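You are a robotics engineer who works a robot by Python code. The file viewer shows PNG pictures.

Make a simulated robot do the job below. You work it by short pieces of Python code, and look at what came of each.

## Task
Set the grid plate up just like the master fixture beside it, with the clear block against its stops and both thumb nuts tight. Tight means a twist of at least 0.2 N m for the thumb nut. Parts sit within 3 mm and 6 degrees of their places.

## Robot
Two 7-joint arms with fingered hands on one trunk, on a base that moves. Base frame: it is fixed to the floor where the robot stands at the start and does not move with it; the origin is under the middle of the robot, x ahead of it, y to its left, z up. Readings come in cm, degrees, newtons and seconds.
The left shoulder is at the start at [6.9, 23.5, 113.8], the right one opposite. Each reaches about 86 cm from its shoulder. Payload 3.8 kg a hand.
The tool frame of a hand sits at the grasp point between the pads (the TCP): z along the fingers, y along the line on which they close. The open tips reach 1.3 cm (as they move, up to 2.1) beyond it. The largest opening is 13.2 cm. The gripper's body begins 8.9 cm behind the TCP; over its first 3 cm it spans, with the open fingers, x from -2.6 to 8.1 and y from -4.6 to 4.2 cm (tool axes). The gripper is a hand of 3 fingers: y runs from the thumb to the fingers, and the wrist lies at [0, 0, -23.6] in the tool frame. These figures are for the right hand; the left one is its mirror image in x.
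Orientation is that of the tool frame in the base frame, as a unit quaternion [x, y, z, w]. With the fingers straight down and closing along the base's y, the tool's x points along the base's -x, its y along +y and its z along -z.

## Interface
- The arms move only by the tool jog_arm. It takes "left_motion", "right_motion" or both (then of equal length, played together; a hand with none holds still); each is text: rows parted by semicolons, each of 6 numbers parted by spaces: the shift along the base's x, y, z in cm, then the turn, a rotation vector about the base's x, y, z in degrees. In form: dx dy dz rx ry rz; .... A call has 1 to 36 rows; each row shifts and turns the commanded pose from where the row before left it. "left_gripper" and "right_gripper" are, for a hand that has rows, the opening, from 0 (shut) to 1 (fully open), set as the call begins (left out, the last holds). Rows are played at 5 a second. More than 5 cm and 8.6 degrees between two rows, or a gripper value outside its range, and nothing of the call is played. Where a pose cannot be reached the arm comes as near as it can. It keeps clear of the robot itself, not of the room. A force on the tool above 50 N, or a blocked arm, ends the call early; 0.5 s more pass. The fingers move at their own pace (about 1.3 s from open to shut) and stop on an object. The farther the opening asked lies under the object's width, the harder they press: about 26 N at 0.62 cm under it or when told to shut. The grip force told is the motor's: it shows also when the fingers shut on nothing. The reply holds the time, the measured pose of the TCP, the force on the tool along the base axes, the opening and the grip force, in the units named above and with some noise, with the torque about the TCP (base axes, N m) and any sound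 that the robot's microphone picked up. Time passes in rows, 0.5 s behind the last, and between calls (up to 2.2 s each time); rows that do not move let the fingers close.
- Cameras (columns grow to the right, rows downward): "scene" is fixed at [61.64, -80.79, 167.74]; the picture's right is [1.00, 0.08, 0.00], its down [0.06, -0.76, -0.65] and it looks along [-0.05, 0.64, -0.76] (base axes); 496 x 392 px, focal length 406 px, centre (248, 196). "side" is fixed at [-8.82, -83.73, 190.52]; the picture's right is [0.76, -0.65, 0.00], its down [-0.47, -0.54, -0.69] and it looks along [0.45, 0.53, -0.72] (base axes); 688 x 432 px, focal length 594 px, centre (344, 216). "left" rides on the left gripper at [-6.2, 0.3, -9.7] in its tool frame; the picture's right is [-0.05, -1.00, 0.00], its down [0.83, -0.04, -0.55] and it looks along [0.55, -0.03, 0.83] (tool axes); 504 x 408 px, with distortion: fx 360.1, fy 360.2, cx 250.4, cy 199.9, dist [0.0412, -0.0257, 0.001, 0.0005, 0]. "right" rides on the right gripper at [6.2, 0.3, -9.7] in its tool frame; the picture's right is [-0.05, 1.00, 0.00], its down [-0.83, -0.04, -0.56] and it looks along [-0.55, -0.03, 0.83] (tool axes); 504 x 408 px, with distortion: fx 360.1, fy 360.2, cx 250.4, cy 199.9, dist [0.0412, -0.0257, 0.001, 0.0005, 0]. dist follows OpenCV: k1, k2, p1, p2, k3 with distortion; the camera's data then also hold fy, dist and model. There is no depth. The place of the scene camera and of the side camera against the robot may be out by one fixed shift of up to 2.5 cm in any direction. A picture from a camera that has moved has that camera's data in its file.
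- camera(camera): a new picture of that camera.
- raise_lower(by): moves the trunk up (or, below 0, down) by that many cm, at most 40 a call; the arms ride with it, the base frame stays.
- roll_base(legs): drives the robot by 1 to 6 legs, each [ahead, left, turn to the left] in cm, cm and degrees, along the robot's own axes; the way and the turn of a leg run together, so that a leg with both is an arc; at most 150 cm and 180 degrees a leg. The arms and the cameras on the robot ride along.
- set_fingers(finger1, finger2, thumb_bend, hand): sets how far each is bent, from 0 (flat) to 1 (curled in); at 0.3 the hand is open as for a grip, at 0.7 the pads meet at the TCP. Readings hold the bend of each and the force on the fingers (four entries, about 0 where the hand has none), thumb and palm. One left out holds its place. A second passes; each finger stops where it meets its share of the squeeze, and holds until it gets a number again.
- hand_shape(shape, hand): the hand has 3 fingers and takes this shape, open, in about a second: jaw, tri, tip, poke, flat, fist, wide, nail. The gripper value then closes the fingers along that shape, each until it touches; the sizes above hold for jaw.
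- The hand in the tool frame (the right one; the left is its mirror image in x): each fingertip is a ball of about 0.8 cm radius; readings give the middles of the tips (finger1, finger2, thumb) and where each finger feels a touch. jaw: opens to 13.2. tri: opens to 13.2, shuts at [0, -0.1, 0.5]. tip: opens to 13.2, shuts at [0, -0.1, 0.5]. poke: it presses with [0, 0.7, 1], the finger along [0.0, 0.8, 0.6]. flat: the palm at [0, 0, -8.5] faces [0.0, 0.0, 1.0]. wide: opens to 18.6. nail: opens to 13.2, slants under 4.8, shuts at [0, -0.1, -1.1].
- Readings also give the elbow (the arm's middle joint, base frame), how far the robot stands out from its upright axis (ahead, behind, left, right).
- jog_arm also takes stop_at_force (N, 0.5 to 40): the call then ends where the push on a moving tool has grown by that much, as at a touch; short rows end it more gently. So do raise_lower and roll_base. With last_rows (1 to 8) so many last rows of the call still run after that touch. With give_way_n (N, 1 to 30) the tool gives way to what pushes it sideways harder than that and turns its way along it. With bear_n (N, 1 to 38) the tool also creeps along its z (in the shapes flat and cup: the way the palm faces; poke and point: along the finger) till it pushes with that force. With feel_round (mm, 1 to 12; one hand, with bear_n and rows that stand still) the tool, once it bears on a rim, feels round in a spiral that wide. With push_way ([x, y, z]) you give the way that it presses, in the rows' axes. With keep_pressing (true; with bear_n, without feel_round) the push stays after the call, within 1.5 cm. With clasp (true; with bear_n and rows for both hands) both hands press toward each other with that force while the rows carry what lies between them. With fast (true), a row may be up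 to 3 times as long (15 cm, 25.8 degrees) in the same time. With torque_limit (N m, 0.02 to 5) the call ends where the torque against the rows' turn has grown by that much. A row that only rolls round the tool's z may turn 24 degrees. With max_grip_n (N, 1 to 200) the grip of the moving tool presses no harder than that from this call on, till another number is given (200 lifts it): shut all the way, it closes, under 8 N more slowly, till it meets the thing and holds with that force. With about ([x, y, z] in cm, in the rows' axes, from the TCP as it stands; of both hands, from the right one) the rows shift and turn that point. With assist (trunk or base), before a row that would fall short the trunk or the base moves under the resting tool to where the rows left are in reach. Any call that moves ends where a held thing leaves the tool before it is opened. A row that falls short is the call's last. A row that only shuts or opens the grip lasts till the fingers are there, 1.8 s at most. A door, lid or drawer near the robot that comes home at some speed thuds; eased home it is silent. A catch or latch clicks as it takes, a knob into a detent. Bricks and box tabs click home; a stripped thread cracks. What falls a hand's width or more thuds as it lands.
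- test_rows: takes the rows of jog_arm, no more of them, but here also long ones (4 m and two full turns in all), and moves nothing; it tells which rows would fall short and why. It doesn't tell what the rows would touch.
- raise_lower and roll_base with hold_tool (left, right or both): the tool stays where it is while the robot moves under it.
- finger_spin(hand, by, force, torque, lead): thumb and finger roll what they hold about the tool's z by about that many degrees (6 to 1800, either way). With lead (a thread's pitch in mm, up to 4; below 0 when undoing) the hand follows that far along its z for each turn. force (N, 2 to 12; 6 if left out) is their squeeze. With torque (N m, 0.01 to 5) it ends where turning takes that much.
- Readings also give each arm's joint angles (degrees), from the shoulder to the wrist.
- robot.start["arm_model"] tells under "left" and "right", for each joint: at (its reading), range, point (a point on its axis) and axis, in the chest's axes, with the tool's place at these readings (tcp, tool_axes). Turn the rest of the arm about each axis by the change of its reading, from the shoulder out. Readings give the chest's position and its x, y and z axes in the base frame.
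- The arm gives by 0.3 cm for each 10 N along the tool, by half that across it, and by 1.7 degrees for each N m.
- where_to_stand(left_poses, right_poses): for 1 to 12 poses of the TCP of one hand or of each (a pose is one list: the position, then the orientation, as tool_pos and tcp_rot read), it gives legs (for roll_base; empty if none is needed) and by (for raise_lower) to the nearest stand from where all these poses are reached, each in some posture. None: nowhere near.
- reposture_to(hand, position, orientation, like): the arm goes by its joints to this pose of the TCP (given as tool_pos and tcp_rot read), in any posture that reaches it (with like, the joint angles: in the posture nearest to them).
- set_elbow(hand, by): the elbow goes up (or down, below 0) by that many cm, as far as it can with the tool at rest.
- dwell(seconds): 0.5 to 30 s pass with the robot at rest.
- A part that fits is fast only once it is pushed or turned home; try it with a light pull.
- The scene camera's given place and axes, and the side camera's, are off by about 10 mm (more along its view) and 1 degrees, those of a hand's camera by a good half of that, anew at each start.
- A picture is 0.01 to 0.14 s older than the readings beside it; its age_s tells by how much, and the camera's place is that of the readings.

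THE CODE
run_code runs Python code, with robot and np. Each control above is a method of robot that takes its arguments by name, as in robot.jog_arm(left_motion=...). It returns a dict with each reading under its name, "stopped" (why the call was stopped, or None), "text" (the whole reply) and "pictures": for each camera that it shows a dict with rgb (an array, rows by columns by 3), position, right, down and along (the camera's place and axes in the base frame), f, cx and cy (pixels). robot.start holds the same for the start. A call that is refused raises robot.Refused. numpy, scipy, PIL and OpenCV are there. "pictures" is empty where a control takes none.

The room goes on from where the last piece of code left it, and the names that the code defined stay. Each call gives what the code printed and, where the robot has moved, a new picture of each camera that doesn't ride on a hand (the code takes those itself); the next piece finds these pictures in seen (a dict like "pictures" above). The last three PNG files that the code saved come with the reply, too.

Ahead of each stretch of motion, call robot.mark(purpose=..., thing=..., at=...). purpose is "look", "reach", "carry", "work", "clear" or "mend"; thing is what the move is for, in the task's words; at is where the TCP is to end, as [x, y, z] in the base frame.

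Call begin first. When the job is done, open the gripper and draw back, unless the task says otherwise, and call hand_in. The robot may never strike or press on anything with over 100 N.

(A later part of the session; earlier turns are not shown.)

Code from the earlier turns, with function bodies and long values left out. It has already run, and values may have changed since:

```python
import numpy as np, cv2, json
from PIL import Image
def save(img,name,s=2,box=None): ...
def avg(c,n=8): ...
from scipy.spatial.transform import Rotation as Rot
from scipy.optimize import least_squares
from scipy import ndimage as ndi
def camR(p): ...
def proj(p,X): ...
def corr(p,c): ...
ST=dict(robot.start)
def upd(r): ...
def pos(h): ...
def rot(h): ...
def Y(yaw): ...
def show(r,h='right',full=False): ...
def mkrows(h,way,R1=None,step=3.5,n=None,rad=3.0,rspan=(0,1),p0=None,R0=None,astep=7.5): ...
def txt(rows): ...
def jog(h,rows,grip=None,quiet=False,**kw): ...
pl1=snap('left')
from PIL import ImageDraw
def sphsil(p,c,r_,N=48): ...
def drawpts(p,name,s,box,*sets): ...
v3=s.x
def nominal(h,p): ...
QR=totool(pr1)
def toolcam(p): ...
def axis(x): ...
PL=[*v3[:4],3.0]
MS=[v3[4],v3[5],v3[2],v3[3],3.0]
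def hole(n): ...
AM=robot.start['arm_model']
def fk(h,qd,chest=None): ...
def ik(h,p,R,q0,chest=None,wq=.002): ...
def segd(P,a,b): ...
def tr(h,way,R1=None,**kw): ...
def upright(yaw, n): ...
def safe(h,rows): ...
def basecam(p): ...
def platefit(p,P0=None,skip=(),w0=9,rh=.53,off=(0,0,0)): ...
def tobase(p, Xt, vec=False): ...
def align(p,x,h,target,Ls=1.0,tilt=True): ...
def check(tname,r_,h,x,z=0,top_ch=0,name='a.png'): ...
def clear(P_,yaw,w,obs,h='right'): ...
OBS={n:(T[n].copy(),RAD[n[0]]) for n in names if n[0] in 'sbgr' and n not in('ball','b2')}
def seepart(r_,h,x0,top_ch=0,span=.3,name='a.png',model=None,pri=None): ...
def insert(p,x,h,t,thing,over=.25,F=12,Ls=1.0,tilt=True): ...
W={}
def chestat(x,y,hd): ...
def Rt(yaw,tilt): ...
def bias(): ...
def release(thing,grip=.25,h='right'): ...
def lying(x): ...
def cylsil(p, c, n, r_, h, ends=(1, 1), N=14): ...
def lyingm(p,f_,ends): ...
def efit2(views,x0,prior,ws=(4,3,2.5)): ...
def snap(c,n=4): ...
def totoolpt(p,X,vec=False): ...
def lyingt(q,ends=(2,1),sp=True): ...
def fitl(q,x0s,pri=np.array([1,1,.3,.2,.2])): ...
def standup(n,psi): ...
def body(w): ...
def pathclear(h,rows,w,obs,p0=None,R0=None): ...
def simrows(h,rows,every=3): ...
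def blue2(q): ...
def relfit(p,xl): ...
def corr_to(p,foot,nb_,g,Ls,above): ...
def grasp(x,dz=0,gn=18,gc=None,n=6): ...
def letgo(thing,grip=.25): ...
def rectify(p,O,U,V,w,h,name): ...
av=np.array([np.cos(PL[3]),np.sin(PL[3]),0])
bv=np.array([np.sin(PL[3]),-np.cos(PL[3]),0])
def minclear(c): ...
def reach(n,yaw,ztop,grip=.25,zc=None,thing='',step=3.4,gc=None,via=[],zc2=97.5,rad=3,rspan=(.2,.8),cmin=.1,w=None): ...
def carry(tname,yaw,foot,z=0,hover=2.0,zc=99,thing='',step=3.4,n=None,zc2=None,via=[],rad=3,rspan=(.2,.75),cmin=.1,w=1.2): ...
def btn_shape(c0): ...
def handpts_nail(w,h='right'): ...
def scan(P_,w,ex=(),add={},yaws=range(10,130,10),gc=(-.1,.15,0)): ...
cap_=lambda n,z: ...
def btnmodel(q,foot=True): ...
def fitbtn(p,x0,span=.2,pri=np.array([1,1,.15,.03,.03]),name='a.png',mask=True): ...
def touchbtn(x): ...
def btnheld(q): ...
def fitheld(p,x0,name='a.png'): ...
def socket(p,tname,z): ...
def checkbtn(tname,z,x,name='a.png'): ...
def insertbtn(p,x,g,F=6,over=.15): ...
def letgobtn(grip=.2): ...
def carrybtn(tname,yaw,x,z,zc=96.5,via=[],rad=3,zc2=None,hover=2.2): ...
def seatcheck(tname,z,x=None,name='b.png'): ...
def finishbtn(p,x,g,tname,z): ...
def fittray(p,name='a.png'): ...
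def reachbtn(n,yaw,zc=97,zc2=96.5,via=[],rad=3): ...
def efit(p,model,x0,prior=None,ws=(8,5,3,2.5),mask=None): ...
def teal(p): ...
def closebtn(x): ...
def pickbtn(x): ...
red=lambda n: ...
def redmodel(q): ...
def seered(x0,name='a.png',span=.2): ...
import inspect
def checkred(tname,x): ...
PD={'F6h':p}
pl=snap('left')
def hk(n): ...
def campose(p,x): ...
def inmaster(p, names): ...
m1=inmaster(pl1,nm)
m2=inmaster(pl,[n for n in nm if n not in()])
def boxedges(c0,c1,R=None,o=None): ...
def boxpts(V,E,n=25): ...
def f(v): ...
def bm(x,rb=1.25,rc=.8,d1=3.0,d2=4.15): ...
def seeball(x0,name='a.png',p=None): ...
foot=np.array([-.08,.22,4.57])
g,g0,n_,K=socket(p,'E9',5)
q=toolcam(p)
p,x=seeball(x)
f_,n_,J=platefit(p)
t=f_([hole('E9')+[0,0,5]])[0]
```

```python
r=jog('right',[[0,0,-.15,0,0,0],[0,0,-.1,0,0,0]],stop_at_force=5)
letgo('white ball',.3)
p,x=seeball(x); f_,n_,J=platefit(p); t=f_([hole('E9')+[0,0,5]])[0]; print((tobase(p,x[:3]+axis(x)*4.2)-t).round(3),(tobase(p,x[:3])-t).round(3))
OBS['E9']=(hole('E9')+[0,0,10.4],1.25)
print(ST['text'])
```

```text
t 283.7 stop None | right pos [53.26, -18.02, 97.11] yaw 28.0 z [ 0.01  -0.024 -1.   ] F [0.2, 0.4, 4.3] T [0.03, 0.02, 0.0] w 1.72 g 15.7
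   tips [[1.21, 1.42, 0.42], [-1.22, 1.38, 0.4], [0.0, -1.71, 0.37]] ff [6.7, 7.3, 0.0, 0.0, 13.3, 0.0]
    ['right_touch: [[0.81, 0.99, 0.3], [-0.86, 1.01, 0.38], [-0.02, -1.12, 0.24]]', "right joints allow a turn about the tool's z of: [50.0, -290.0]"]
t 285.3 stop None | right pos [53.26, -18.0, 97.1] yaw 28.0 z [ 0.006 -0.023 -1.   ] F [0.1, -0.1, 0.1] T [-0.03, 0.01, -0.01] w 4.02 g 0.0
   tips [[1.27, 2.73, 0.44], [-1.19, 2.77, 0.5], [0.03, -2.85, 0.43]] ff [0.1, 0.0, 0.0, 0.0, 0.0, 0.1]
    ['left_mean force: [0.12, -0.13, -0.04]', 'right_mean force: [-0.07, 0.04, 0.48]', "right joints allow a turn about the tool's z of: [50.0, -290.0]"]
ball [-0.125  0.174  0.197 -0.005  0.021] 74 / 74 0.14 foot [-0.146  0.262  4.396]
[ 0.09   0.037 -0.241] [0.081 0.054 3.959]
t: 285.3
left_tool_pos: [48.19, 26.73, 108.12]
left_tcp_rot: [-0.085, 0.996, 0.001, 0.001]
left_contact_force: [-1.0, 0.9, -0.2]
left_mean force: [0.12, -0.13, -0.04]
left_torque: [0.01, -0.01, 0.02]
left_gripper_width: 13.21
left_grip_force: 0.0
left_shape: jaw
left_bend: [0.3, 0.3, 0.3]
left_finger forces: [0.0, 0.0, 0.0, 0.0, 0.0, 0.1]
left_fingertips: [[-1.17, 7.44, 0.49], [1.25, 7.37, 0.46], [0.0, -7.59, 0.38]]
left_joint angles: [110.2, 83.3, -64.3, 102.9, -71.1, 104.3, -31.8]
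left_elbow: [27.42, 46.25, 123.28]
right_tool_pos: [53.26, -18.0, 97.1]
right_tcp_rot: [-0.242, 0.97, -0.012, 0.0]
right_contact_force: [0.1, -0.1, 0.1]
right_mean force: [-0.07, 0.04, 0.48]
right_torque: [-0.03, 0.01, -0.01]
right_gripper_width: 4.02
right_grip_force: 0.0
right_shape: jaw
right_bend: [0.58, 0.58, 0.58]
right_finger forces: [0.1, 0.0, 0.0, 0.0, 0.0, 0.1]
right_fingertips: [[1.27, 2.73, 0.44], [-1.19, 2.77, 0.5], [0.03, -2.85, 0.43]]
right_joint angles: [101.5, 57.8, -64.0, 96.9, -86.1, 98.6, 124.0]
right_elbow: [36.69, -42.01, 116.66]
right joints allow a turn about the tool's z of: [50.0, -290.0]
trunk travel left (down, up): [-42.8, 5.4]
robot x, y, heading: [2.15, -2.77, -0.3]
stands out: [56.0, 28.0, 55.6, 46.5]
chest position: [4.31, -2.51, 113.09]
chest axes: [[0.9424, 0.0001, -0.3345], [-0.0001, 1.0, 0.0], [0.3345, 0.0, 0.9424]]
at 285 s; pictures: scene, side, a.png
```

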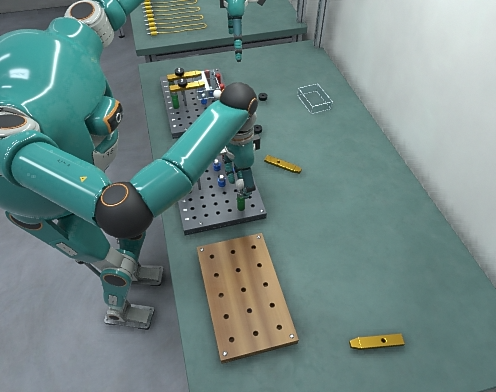

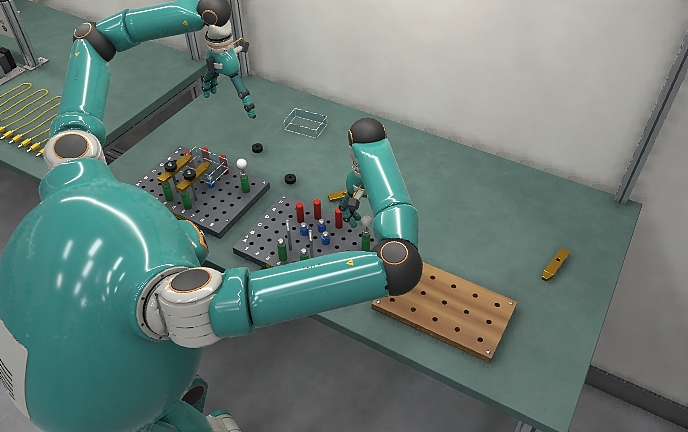

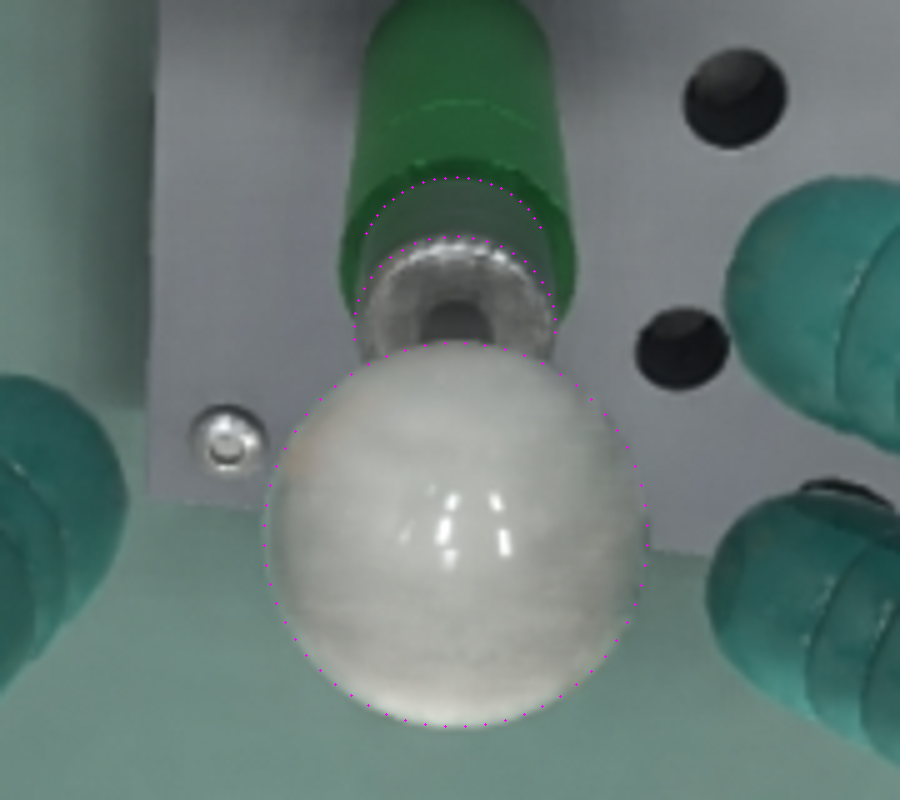

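```python
sc=corr(avg('scene'),v3[7:13]); sd=corr(avg('side'),v3[13:19])
# sagittal-plane grid in the scene picture
pts=[]; 
im=Image.fromarray(sc['rgb']).crop((0,0,260,392)).resize((260*3,392*3),Image.BICUBIC); d=ImageDraw.Draw(im)
for X in range(-20,31,5):
    u=(proj(sc,[[2.15+X,-2.77,z] for z in (0,150)])+.5)*3; d.line([*u[0],*u[1]],fill=(255,255,0) if X%10==0 else (255,128,0)); uu=(proj(sc,[[2.15+X,-2.77,70]])[0]+.5)*3; d.text(tuple(uu),str(X),fill=(255,255,255))
for z in (0,40,60,80,86,100,120,140):
    u=(proj(sc,[[2.15+X,-2.77,z] for X in (-20,30)])+.5)*3; d.line([*u[0],*u[1]],fill=(255,0,255)); d.text(tuple(u[1]),str(z),fill=(255,255,255))
im.save('a.png')
def pose(P,R): return [*map(float,np.round(P,2)),*map(float,np.round(R.as_quat(),4))]
Bc=(W['B1']+W['B2']+W['B3']+W['B4'])/4; print(Bc)
def pl3(a,b,z=0): return np.array(PL[:3])+av*a+bv*b+[0,0,z]
Lp=[pose([Bc[0]-1.5,Bc[1]-.7,88.3],Y(24.7)),pose([Bc[0]-1.5,Bc[1]-.7,95],Y(24.7)),pose(pl3(9,12.2,5.5),Y(19.4))]
Rp=[pose([83.8,-48.7,86.2],Y(9.8)),pose([83.8,-48.7,92],Y(9.8)),pose(pl3(4,15,10),Y(199.4))]
for a in (dict(left_poses=Lp),dict(right_poses=Rp),dict(left_poses=Lp,right_poses=Rp)):
    r=robot.where_to_stand(**a); print(r['text'])
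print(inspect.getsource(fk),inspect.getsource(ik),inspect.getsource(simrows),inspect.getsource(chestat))
```

```text
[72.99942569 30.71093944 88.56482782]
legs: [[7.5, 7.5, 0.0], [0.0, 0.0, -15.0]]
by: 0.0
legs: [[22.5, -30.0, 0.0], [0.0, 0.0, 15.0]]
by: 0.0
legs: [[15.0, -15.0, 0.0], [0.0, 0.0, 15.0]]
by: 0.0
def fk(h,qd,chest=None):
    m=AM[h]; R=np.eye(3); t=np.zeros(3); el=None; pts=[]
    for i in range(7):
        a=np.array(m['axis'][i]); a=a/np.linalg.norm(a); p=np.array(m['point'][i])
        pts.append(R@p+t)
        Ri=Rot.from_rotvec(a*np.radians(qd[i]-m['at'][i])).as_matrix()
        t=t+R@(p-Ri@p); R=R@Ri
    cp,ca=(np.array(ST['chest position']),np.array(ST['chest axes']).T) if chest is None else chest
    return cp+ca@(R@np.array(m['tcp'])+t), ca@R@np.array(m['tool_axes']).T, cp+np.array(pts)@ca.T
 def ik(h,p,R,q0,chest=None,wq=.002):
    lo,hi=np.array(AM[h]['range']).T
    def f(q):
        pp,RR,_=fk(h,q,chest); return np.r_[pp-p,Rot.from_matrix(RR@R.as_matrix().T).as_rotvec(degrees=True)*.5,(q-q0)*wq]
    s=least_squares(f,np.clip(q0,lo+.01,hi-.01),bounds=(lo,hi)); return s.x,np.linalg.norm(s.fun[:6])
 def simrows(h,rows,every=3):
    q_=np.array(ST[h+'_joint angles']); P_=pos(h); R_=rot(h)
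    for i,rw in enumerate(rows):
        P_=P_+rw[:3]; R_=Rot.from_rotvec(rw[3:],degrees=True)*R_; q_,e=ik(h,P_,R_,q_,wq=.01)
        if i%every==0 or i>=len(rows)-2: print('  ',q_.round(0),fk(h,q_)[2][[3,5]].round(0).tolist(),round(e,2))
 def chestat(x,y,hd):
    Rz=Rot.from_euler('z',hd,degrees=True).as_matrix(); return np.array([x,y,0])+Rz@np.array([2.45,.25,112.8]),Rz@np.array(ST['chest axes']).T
at 285 s; pictures: scene, side, a.png
```

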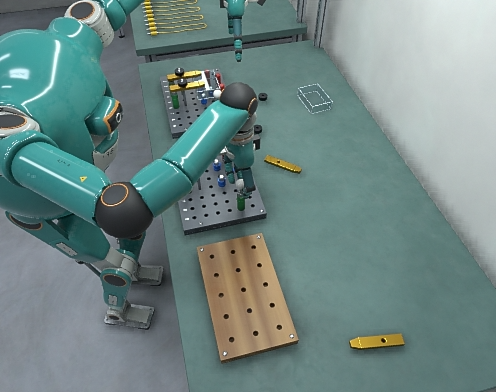

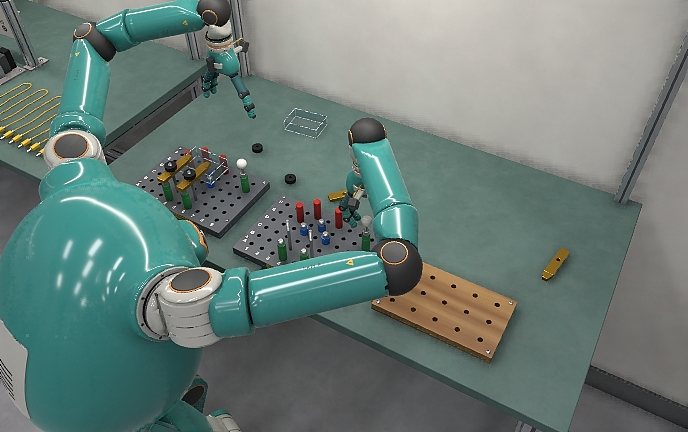

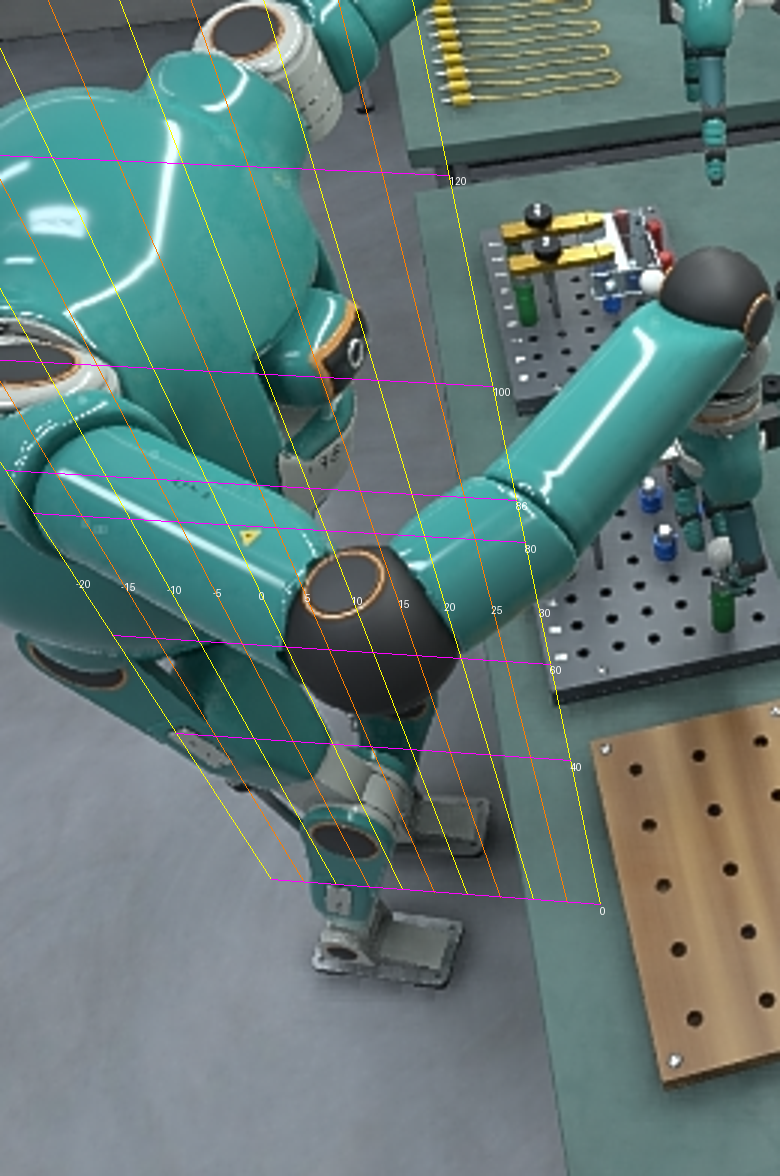

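```python
print(AM['left']['range']); ql=np.array(ST['left_joint angles']); P_,R_,pts=fk('left',ql); print(P_.round(1),pts.round(1))
qr=np.array(ST['right_joint angles']); print(fk('right',qr)[2].round(1))
ab=np.array([np.cos(np.radians(24.7)),np.sin(np.radians(24.7)),0])
for tilt in (0,-10,-15,-20,-25):
    R1=Rt(24.7,tilt); g_=np.r_[Bc[:2],88.3]-ab*1.6
    q_,e=ik('left',g_,R1,ql,wq=.01); pp=fk('left',q_)[2]
    q2,e2=ik('left',pl3(8.9,12.2,5.6),Rt(19.4,tilt),ql,wq=.01)
    print(tilt,R1.apply([0,0,1]).round(2),q_.round(0),round(e,2),np.linalg.norm(pp[5]-pp[1]).round(1),'|',q2.round(0),round(e2,2))
    rows=mkrows('left',[g_+[0,0,8],g_],R1); print('   ',robot.test_rows(left_motion=txt(rows))['text'][:200])
```

```text
[[-66.0, 170.0], [-23.0, 147.0], [-147.0, 147.0], [2.0, 144.0], [-164.0, 164.0], [-115.0, 115.0], [-172.0, 172.0]]
[ 48.2  26.7 108. ] [[  6.2  14.9 112.4]
 [  8.9  21.  114.3]
 [ 13.6  29.  116.7]
 [ 27.1  46.2 123.3]
 [ 35.1  41.3 126.6]
 [ 48.1  26.6 131.7]
 [ 48.1  26.6 126.2]]
[[  6.2 -19.9 112.4]
 [  8.9 -26.1 114. ]
 [ 16.7 -31.7 114.6]
 [ 36.8 -42.3 116.6]
 [ 43.8 -35.3 118.1]
 [ 53.1 -17.6 120.7]
 [ 53.2 -17.7 115.2]]
0 [ 0.  0. -1.] [103.  37. -78.  15. -85.  86. -66.] 0.86 62.3 | [112.  31. -75.  93. -85.  89.  15.] 0.02
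    left hand would fall short: row 9 (row 9: the arm is stretched; short by 1.2 cm and 0.0 degrees; the last pose is in reach with the trunk moved by -5.0 cm; with assist the robot looks for a place from
-10 [ 0.16  0.07 -0.98] [100.  51. -78.  46. -92.  78. -47.] 0.06 59.4 | [113.  30. -75.  98. -94.  92.  22.] 0.02
    every row is in reach
left fingertips at the last pose, as now bent (base frame): [[69.6, 37.3, 87.9], [67.5, 36.3, 87.5], [74.8, 23.2, 87.9]]
-15 [ 0.24  0.11 -0.97] [ 99.  55. -78.  56. -97.  74. -40.] 0.03 57.5 | [113.  28. -76. 101. -98.  94.  26.] 0.02
    every row is in reach
left fingertips at the last pose, as now bent (base frame): [[69.6, 37.3, 88.1], [67.5, 36.3, 87.4], [74.8, 23.2, 87.9]]
-20 [ 0.31  0.14 -0.94] [  98.   58.  -78.   64. -102.   71.  -34.] 0.02 55.7 | [ 113.   27.  -76.  103. -103.   97.   29.] 0.03
    every row is in reach
left fingertips at the last pose, as now bent (base frame): [[69.6, 37.3, 88.2], [67.6, 36.3, 87.4], [74.8, 23.3, 87.9]]
-25 [ 0.38  0.18 -0.91] [  96.   60.  -78.   71. -108.   69.  -28.] 0.02 54.0 | [ 113.   25.  -77.  105. -107.  100.   32.] 0.03
    every row is in reach
left fingertips at the last pose, as now bent (base frame): [[69.6, 37.3, 88.3], [67.7, 36.4, 87.3], [74.9, 23.3, 87.9]]
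at 285 s; pictures: scene, side
```

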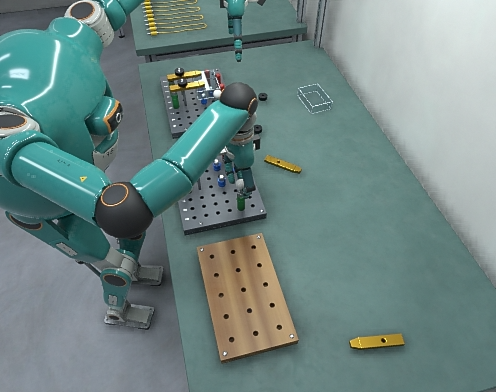

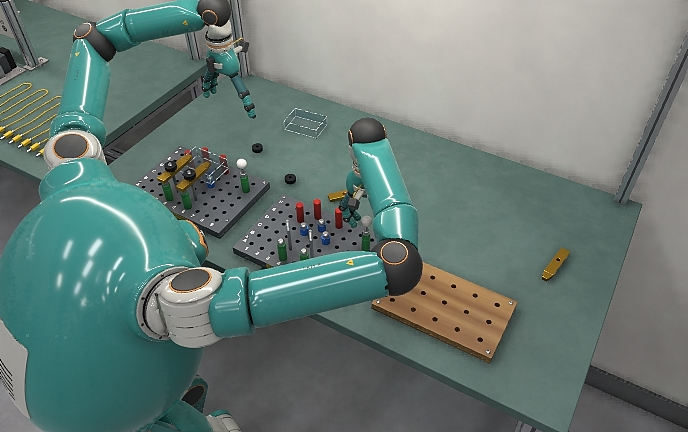

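```python
TB=-13; g_=np.r_[Bc[:2],88.35]-ab*1.7
robot.mark(purpose='reach',thing='clear block',at=g_.round(2).tolist())
p0=pos('right'); n=14
rr=mkrows('right',[p0+[0,0,5.5],[55,-44,102]],Y(0),n=n,rad=2.5,rspan=(.2,1))
rl=mkrows('left',[g_+[-3,-1,11],g_+[0,0,5.5]],Rt(24.7,TB),n=n,rad=4,rspan=(0,.85))
print(np.linalg.norm(rr[:,:3],axis=1).max(),np.linalg.norm(rl[:,:3],axis=1).max(),pathclear('right',rr,4.0,OBS))
t=robot.test_rows(left_motion=txt(rl),right_motion=txt(rr))['text']; print(t)
if t.startswith('every'):
    r=upd(robot.jog_arm(left_motion=txt(rl),right_motion=txt(rr))); show(r,'left'); show(r,'right')
    p=snap('left'); PD['Bh']=p; save(p['rgb'],'a.png',2.4)
```

```text
2.5495393141680913 2.354592302356629 0.6E9 0.8E9 2.4E9 2.8E9 3.2E9 4.8E9 6.5E9 8.5E9 10.8E9 12.9top 12.8top 12.8top 12.7top 12.7top
every row is in reach
left fingertips at the last pose, as now bent (base frame): [[69.5, 37.2, 93.5], [67.4, 36.3, 93.0], [74.7, 23.2, 93.4]]
right fingertips at the last pose, as now bent (base frame): [[53.8, -41.3, 101.3], [56.2, -41.3, 101.3], [55.0, -47.0, 101.4]]
t 288.6 stop None | left pos [71.59, 30.04, 93.86] yaw 24.7 z [ 0.207  0.094 -0.974] F [-0.4, -0.2, 0.4] T [0.03, -0.03, 0.0] w 13.21 g 0.1
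   tips [[-1.17, 7.44, 0.49], [1.25, 7.37, 0.46], [0.0, -7.59, 0.38]] ff [0.1, 0.0, 0.0, 0.1, 0.0, 0.0]
    ["left joints allow a turn about the tool's z of: [120.0, -210.0]", "right joints allow a turn about the tool's z of: [60.0, -280.0]"]
t 288.6 stop None | right pos [55.09, -44.23, 101.83] yaw 0.2 z [-0.004 -0.004 -1.   ] F [-0.2, -0.7, -1.0] T [-0.01, -0.02, -0.03] w 4.01 g 0.2
   tips [[1.27, 2.73, 0.44], [-1.19, 2.77, 0.5], [0.03, -2.85, 0.43]] ff [0.0, 0.1, 0.1, 0.1, 0.1, 0.0]
    ["left joints allow a turn about the tool's z of: [120.0, -210.0]", "right joints allow a turn about the tool's z of: [60.0, -280.0]"]
at 289 s; pictures: scene, side, a.png
```

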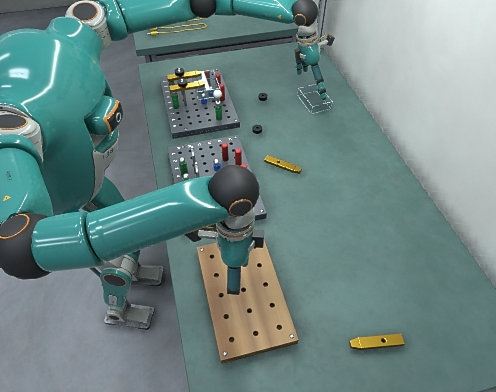

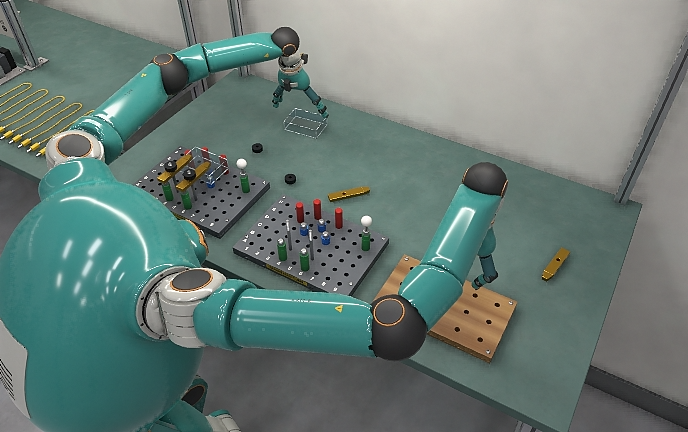

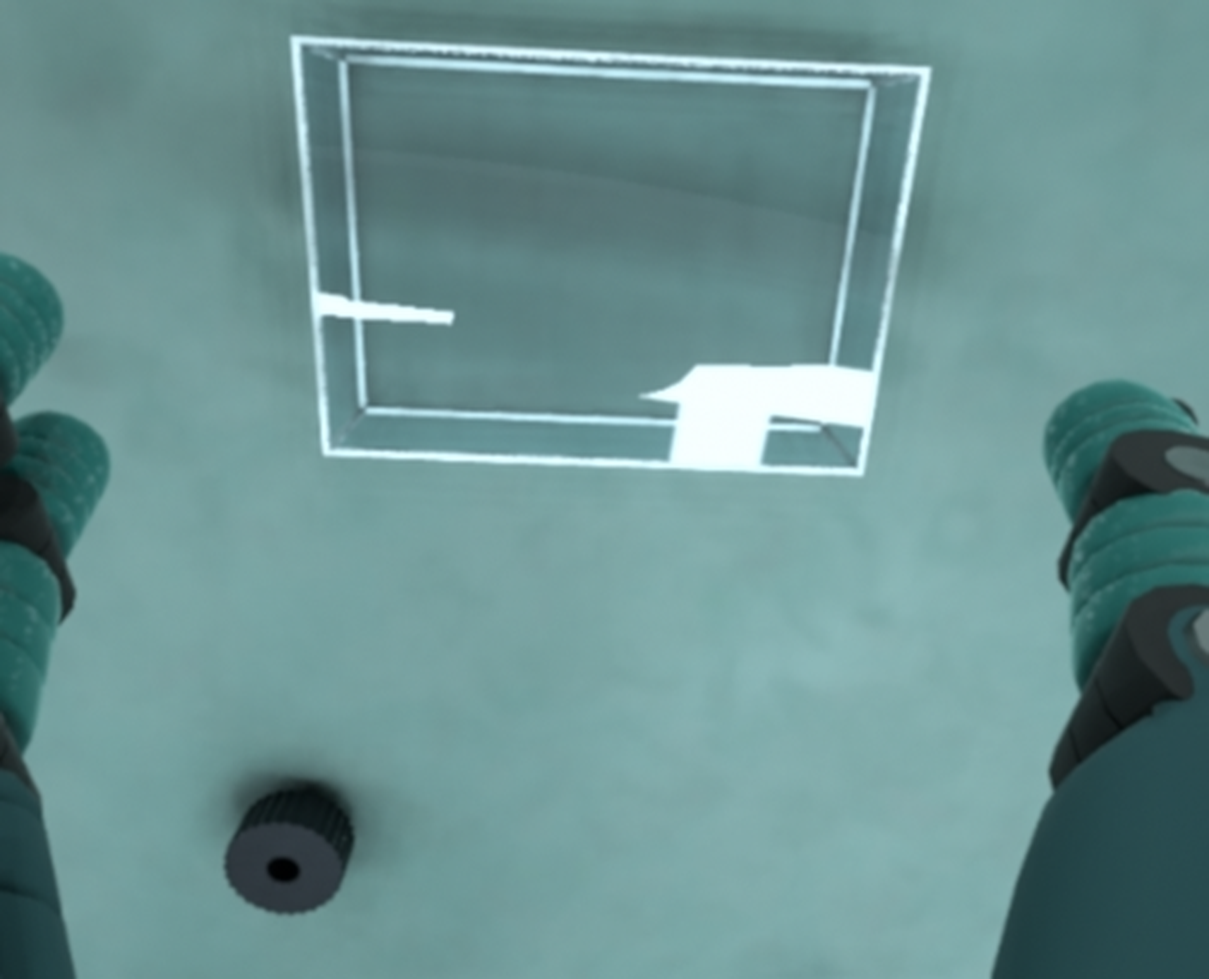

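```python
print({k:np.round(v,3) for k,v in QR.items() if k in('position','right','down','along')})
QL0=dict(position=np.array([-6.2,.3,-9.7]))
Rl=p['R'].inv()
for k in('right','down','along'): QL0[k]=np.mean([pp['R'].inv().apply(pp[k]) for pp in (pl1,pl,p)],0)
print({k:np.round(v,4) for k,v in QL0.items()},[ (pp['R'].inv().apply(pp['position']-pp['tcp'])).round(2) for pp in (pl1,pl,p)])
QL=dict(QL0)
q=toolcam(p); tips=np.array(ST['left_fingertips'])
U=[proj(q,sphsil(q,c,.8,40)[0]) for c in tips]; drawpts(q,'a.png',2.4,(0,80,504,260),*U)
pr=snap('right'); q2=toolcam(pr); U=[proj(q2,sphsil(q2,c,.8,40)[0]) for c in np.array(ST['right_fingertips'])]; drawpts(q2,'b.png',4,(130,100,390,260),*U); save(pr['rgb'],'c.png',2)
```

```text
{'position': array([ 6.323,  0.158, -9.694]), 'right': array([-0.049,  0.999,  0.001]), 'down': array([-0.832, -0.04 , -0.553]), 'along': array([-0.553, -0.027,  0.833])}
{'position': array([-6.2,  0.3, -9.7]), 'right': array([-0.0526, -0.9986, -0.0005]), 'down': array([ 0.8309, -0.0436, -0.5547]), 'along': array([ 0.5539, -0.0296,  0.832 ])} [array([-6.16,  0.33, -9.65]), array([-6.27,  0.4 , -9.76]), array([-6.23,  0.44, -9.66])]
at 289 s; pictures: a.png, b.png, c.png
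```

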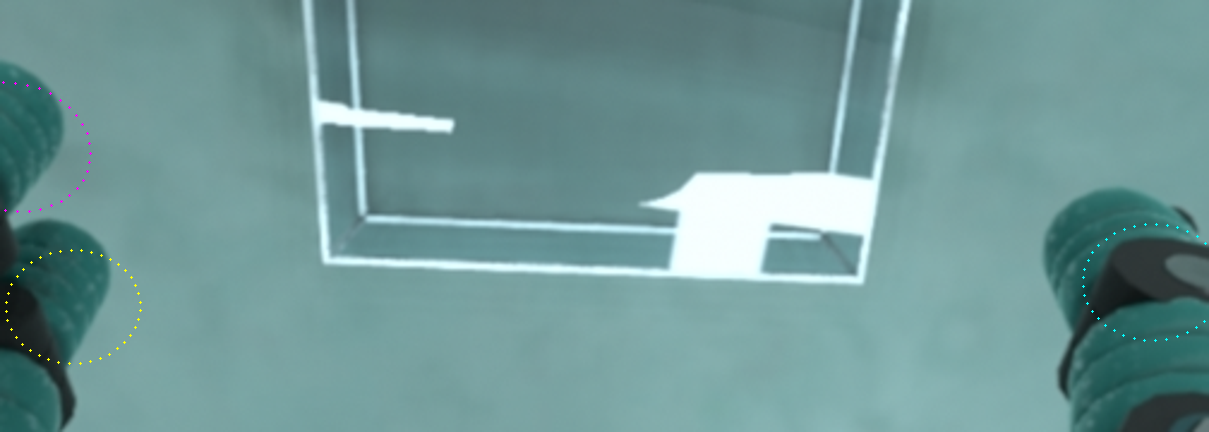

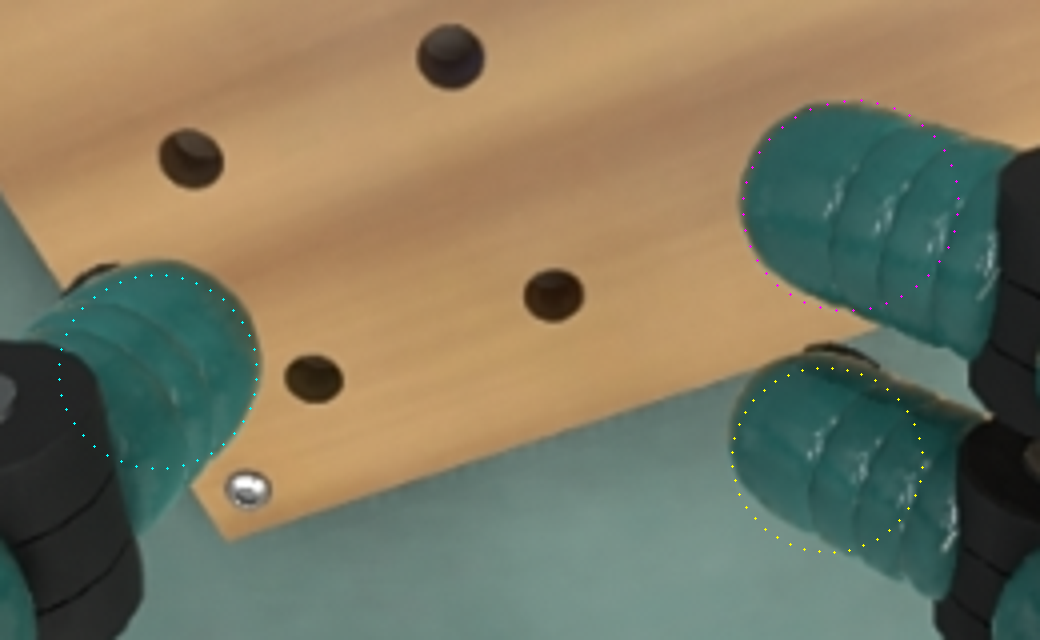

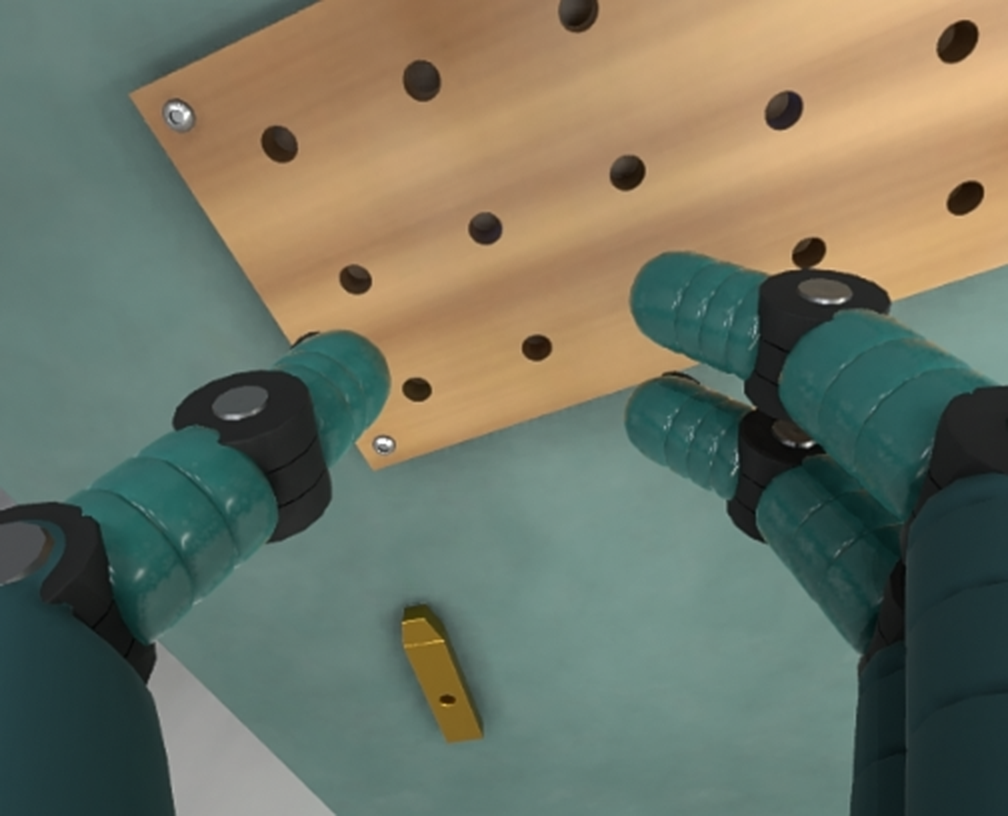

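```python
PD['k2a']=pr
def tiparcs(q,tips,sh,side,r_=.8):
    out=[]
    for i,c in enumerate(tips):
        X,Xo=sphsil(q,np.array(c)-sh,r_+(.04 if i==2 else 0),60); 
        right_side=(i<2)==(side=='left')   # free end of the tip points to the picture's right
        ang=(np.arange(60)+.5)*6; 
        u=proj(q,X); cu=u.mean(0); a=np.degrees(np.arctan2(-(u[:,1]-cu[1]),(u[:,0]-cu[0])*(1 if right_side else -1)))
        k=np.where((a>-25)&(a<85))[0]; k=k[np.argsort(a[k])]; out.append((X[k],Xo[k]))
    return out
QL=dict(QL0); q=toolcam(p)
tl=np.array([[-1.2,7.41,.48],[1.2,7.41,.48],[0,-7.53,.39]])
sh,I=efit(q,lambda s:tiparcs(q,tl,s,'left'),[.5,-.45,0],ws=(8,5,3,2)); print(sh.round(3),I['inl'],I['n'],I['med']); drawpts(q,'a.png',2.4,(0,80,504,260),I['u'])
tr=np.array([[1.2,2.75,.48],[-1.2,2.75,.48],[0,-2.85,.4]])
s2,I=efit(q2,lambda s:tiparcs(q2,tr,s,'right'),[0,0,0],ws=(6,4,2)); print(s2.round(3),I['inl'],I['n'],I['med']); drawpts(q2,'b.png',4,(130,100,390,260),I['u'])
```

```text
[ 0.276 -0.439 -0.268] 42 50 0.31
[-0.076  0.015 -0.117] 38 50 0.22
at 289 s; pictures: a.png, b.png
```

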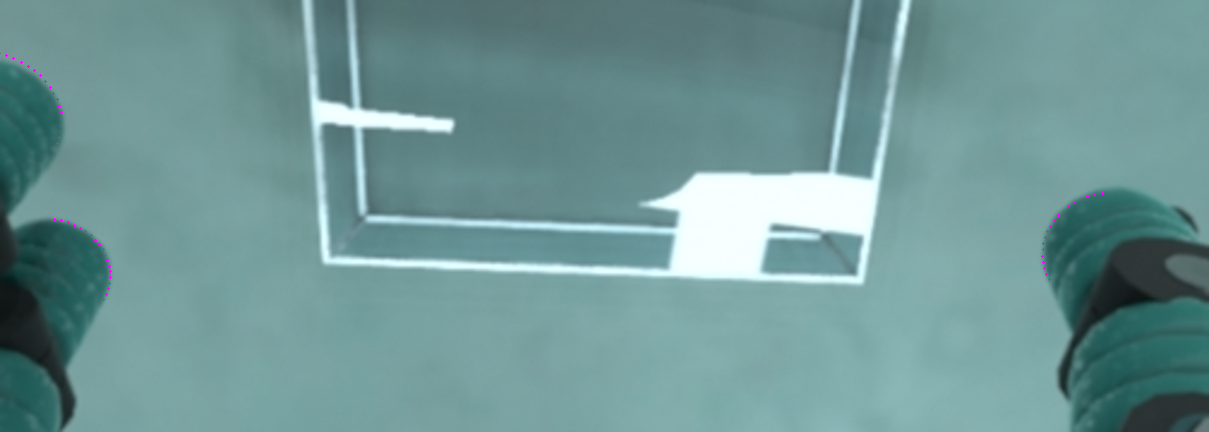

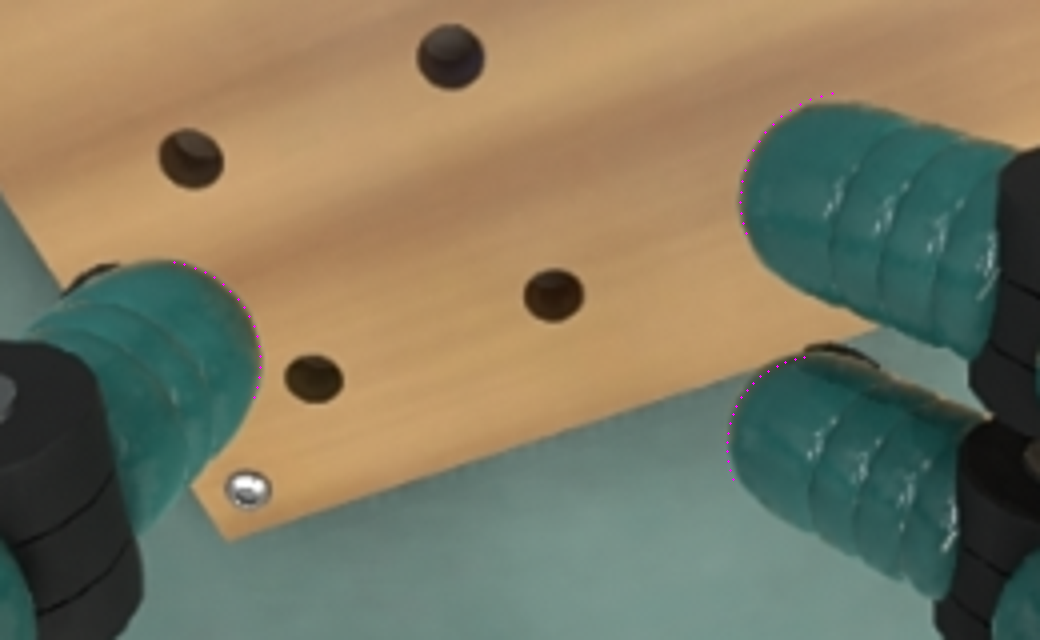

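```python
QL['position']=np.array([-6.0,-.15,-9.85])
# rotation: from the two master views (plate taken as level, heading as the grid plate's)
Rs=[]
for pp,mm in((pl1,m1),(pl,m2)):
    Rz=Rot.from_euler('z',MS[3]).as_matrix(); Rs.append(camR(mm)@Rz.T@pp['R'].as_matrix())
print([Rot.from_matrix(R@camR(QL0).T).as_rotvec(degrees=True).round(2) for R in Rs])
Rm=np.mean(Rs+[camR(QL0)],0); QL['right'],QL['down'],QL['along']=camR(dict(right=Rm[0],down=Rm[1],along=Rm[2]))
def truecam(p):
    q=toolcam(p); R=p['R']; q['position']=p['tcp']+R.apply(q['position'])
    for k in('right','down','along'): q[k]=R.apply(np.array(q[k]))
    return q
def ridge(p,u,w):
    img=p.get('_g')
    if img is None: img=p['_g']=ndi.gaussian_filter(p['rgb'].astype(float).min(2),.7)
    tg=u[-1]-u[0]; nn=np.array([tg[1],-tg[0]])/np.linalg.norm(tg); s=np.arange(-w-3,w+3.01,.25)
    pr=ndi.map_coordinates(img,[u[:,1,None]+s*nn[1],u[:,0,None]+s*nn[0]],order=1,mode='nearest')
    g=pr[:,12:-12]-np.maximum(pr[:,:-24],pr[:,24:]); ss=s[12:-12]; k=g.argmax(1); off=[]
    for i,kk in enumerate(k):
        lo,hi=max(kk+12-10,0),kk+12+11; seg=pr[i,lo:hi]; ww=np.clip(seg-(seg.max()-.4*g[i,kk]),0,None); off.append((ww*s[lo:hi]).sum()/(ww.sum()+1e-9))
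    ok=(g[np.arange(len(k)),k]>14)&(k>0)&(k<len(ss)-1)&(u.min(1)>5)&(u[:,0]<499)&(u[:,1]<403)
    return u+np.array(off)[:,None]*nn,np.tile(nn,(len(u),1)),ok
def blines(c,R,d,n=24):
    V,E=boxedges(-np.array(d)/2,np.array(d)/2,R,c)
    return [V[i]+(V[j]-V[i])*np.linspace(.07,.93,n)[:,None] for i,j in E if (i^j)!=1]
def rfit(cams,model,x0,prior,ws=(6,3,2)):
    x=np.array(x0,float); x00=x.copy()
    for w in ws:
        D=[]
        for q in cams:
            E=[ridge(q,proj(q,X),w) for X in model(x)]; D.append([np.concatenate([a[i] for a in E]) for i in range(3)])
        def raw(x):
            X=np.vstack(model(x)); return np.concatenate([((proj(q,X)-e)*nn).sum(1)[ok] for q,(e,nn,ok) in zip(cams,D)])
        c=max(1,w/2.5)
        def f(x):
            r=raw(x)/.4; return np.r_[np.sign(r)*c*np.sqrt(np.log1p((r/c)**2)),(x-x00)/prior]
        x=least_squares(f,x,x_scale='jac').x
    r=raw(x); return x,dict(n=len(r),inl=int((abs(r)<.8).sum()),med=round(float(np.median(abs(r))),2),u=proj(cams[0],np.vstack(model(x))))
for q in(m1,m2): q.pop('_g',None)
bmod=lambda x:blines(x[:3],Rot.from_rotvec(x[3:6]),x[6:9])
xm_,I=rfit([m1,m2],bmod,[10.47,-12.18,4.75,0,0,0,7.07,10.35,2.85],np.array([1,1,.3,.001,.001,.02,.5,.5,.2]),ws=(3,2,2)); print('master',xm_.round(3),I['inl'],I['n'],I['med'])
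q=truecam(p); q.pop('_g',None)
cs=np.array([(297,42),(926,72),(861,471),(327,453)])/2.4-.5; cb=np.array([(345,62),(870,85),(826,427),(364,410)])/2.4-.5
def fc(v):
    V,_=boxedges(-v[6:9]/2,v[6:9]/2,Rot.from_rotvec(v[3:6]),v[:3]); return np.r_[(proj(q,V[[7,5,1,3,6,4,0,2]])-np.vstack([cs,cb])).ravel(),(v[7]-xm_[7])*100]
v=least_squares(fc,np.r_[Bc[:2],87.5,0,0,.43,xm_[6:9]]).x; print(v.round(3))
xb,I=rfit([q],bmod,v,np.array([1,1,1,.05,.05,.05,.5,.005,.5]),ws=(3,2,2)); print('block',xb.round(3),np.degrees(xb[3:6]).round(2),I['inl'],I['n'],I['med']); drawpts(q,'a.png',3,(100,0,410,220),I['u'])
```

```text
[array([ 0.11, -0.08, -0.01]), array([ 0.09, -0.08,  0.01])]
master [ 10.473 -12.197   4.816   0.      0.     -0.      7.072  10.372   2.875] 310 311 0.08
[73.224 30.22  87.448 -0.003  0.006  0.441  7.046 10.372  2.956]
block [73.226 30.232 87.513 -0.002 -0.     0.438  7.076 10.372  2.888] [-0.09 -0.03 25.07] 172 172 0.06
at 289 s; pictures: a.png
```

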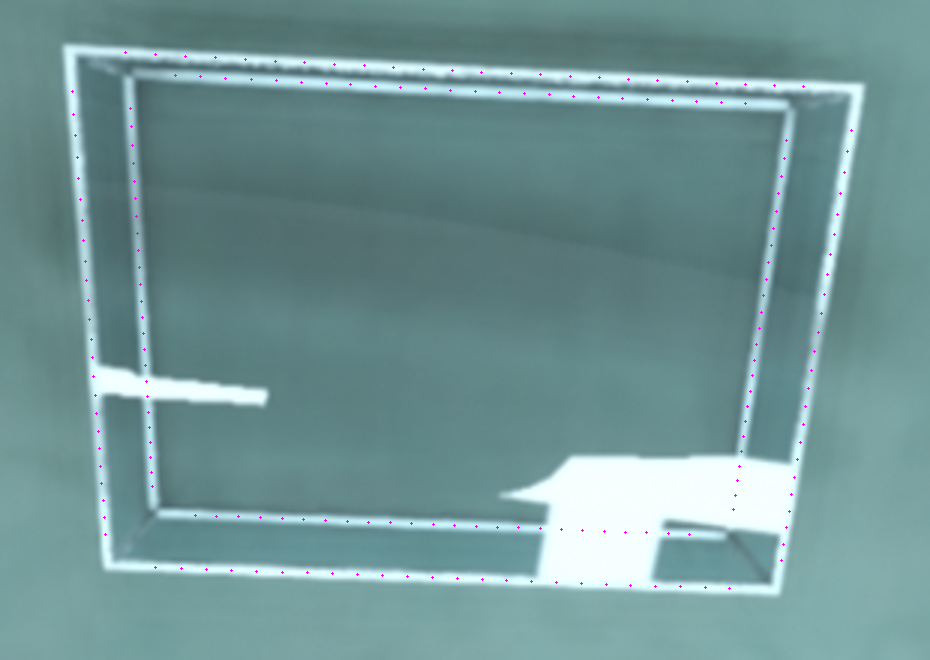

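```python
BD=np.array([7.073,10.372,2.88]); BM=xm_[:3].copy()
hb=np.degrees(xb[5]); ab=np.array([np.cos(xb[5]),np.sin(xb[5]),0])
g_=np.r_[xb[:2],88.42]-ab*1.9; R1=Rt(hb,TB)
robot.mark(purpose='reach',thing='clear block',at=g_.round(2).tolist())
rows=mkrows('left',[g_],R1,n=6)
r=jog('left',safe('left',rows),stop_at_force=None) if False else jog('left',safe('left',rows))
def seeblock(c0,R0,name='a.png',ws=(6,3,2)):
    p=snap('left'); q=toolcam(p); q.pop('_g',None)
    x,I=rfit([q],lambda x:blines(x[:3],Rot.from_rotvec(x[3:6])*R0,BD),np.r_[c0,0,0,0],np.array([1,1,1,.1,.1,.1]),ws=ws)
    Rb=Rot.from_rotvec(x[3:6])*R0
    print('block in tool',x[:3].round(3),np.degrees(x[3:6]).round(2),I['inl'],I['n'],I['med'],'| base',(p['tcp']+p['R'].apply(x[:3])).round(2),(p['R']*Rb).as_rotvec(degrees=True).round(2))
    drawpts(q,name,2.4,(0,0,504,408),I['u']); return p,x[:3],Rb
p,cb,Rb=seeblock(rot('left').inv().apply(xb[:3]-pos('left')),rot('left').inv()*Rot.from_rotvec(xb[3:6]))
```

```text
t 290.0 stop None | left pos [71.36, 29.36, 88.4] yaw 25.4 z [ 0.204  0.097 -0.974] F [0.4, -0.1, 0.2] T [-0.02, 0.01, 0.02] w 13.21 g 0.1
   tips [[-1.17, 7.44, 0.49], [1.25, 7.37, 0.46], [0.0, -7.59, 0.38]] ff [0.1, 0.0, 0.1, 0.0, 0.0, 0.0]
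    ["left joints allow a turn about the tool's z of: [130.0, -210.0]"]
block in tool [-1.769 -0.011  1.236] [-0.1  -0.3  -0.16] 128 130 0.14 | base [73.17 30.21 87.6 ] [ 0.04 -0.31 25.25]
at 290 s; pictures: scene, side, a.png
```

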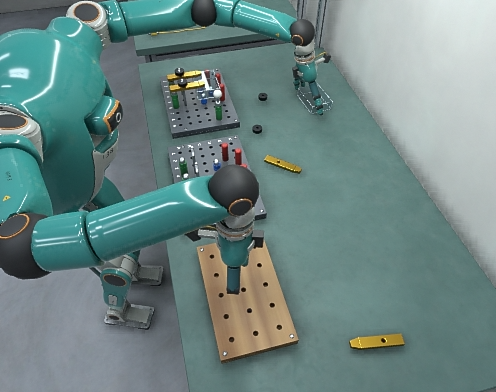

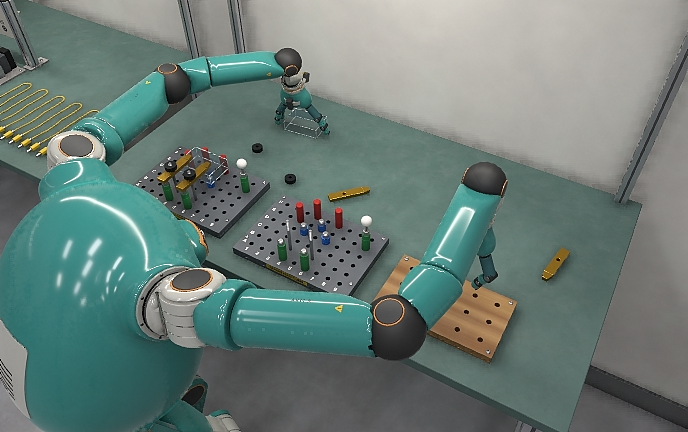

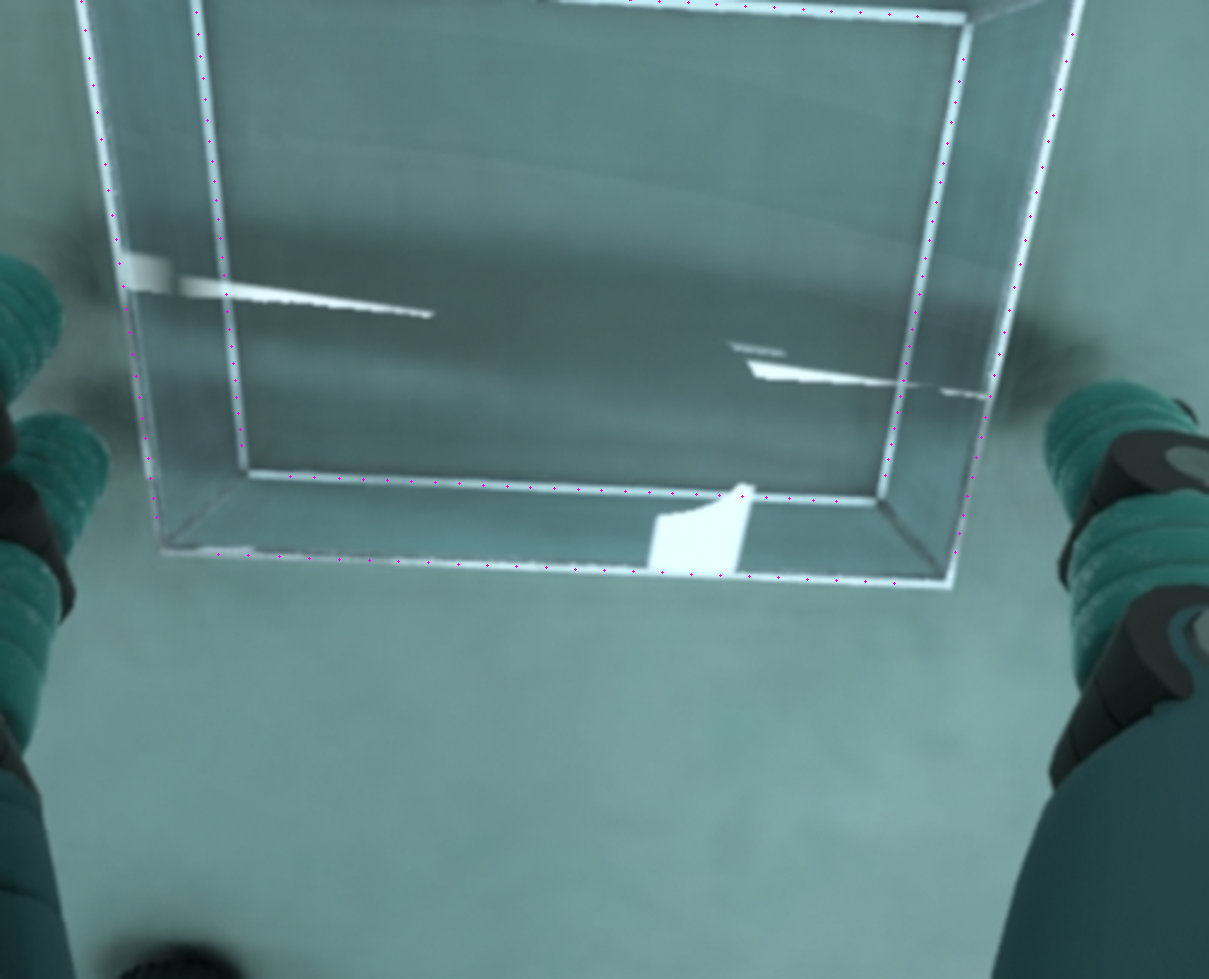

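```python
r=jog('left',np.zeros((5,6)),grip=0,max_grip_n=30)
p,cb,Rb=seeblock(cb,Rb)
```

```text
t 292.6 stop None | left pos [71.37, 29.33, 88.43] yaw 25.2 z [ 0.206  0.091 -0.974] F [0.3, 0.6, -0.1] T [-0.01, -0.05, 0.0] w 9.89 g 26.2
   tips [[-1.18, 5.71, 0.48], [1.21, 5.69, 0.65], [-0.02, -5.9, 0.51]] ff [13.1, 12.6, 0.1, 0.0, 25.6, 0.0]
    ['left_mean force: [-0.03, 0.1, -0.24]', 'left_touch: [[-1.23, 5.15, 0.51], [1.2, 5.2, 0.54], [-0.03, -5.35, 0.16]]', 'right_mean force: [-0.03, -0.02, 0.09]', "left joints allow a turn about the tool's z of: [130.0, -210.0]"]
block in tool [-1.789 -0.123  1.266] [-0.28  0.2  -0.28] 119 120 0.14 | base [73.26 30.08 87.6 ] [-0.13 -0.05 25.41]
at 293 s; pictures: scene, side, a.png
```

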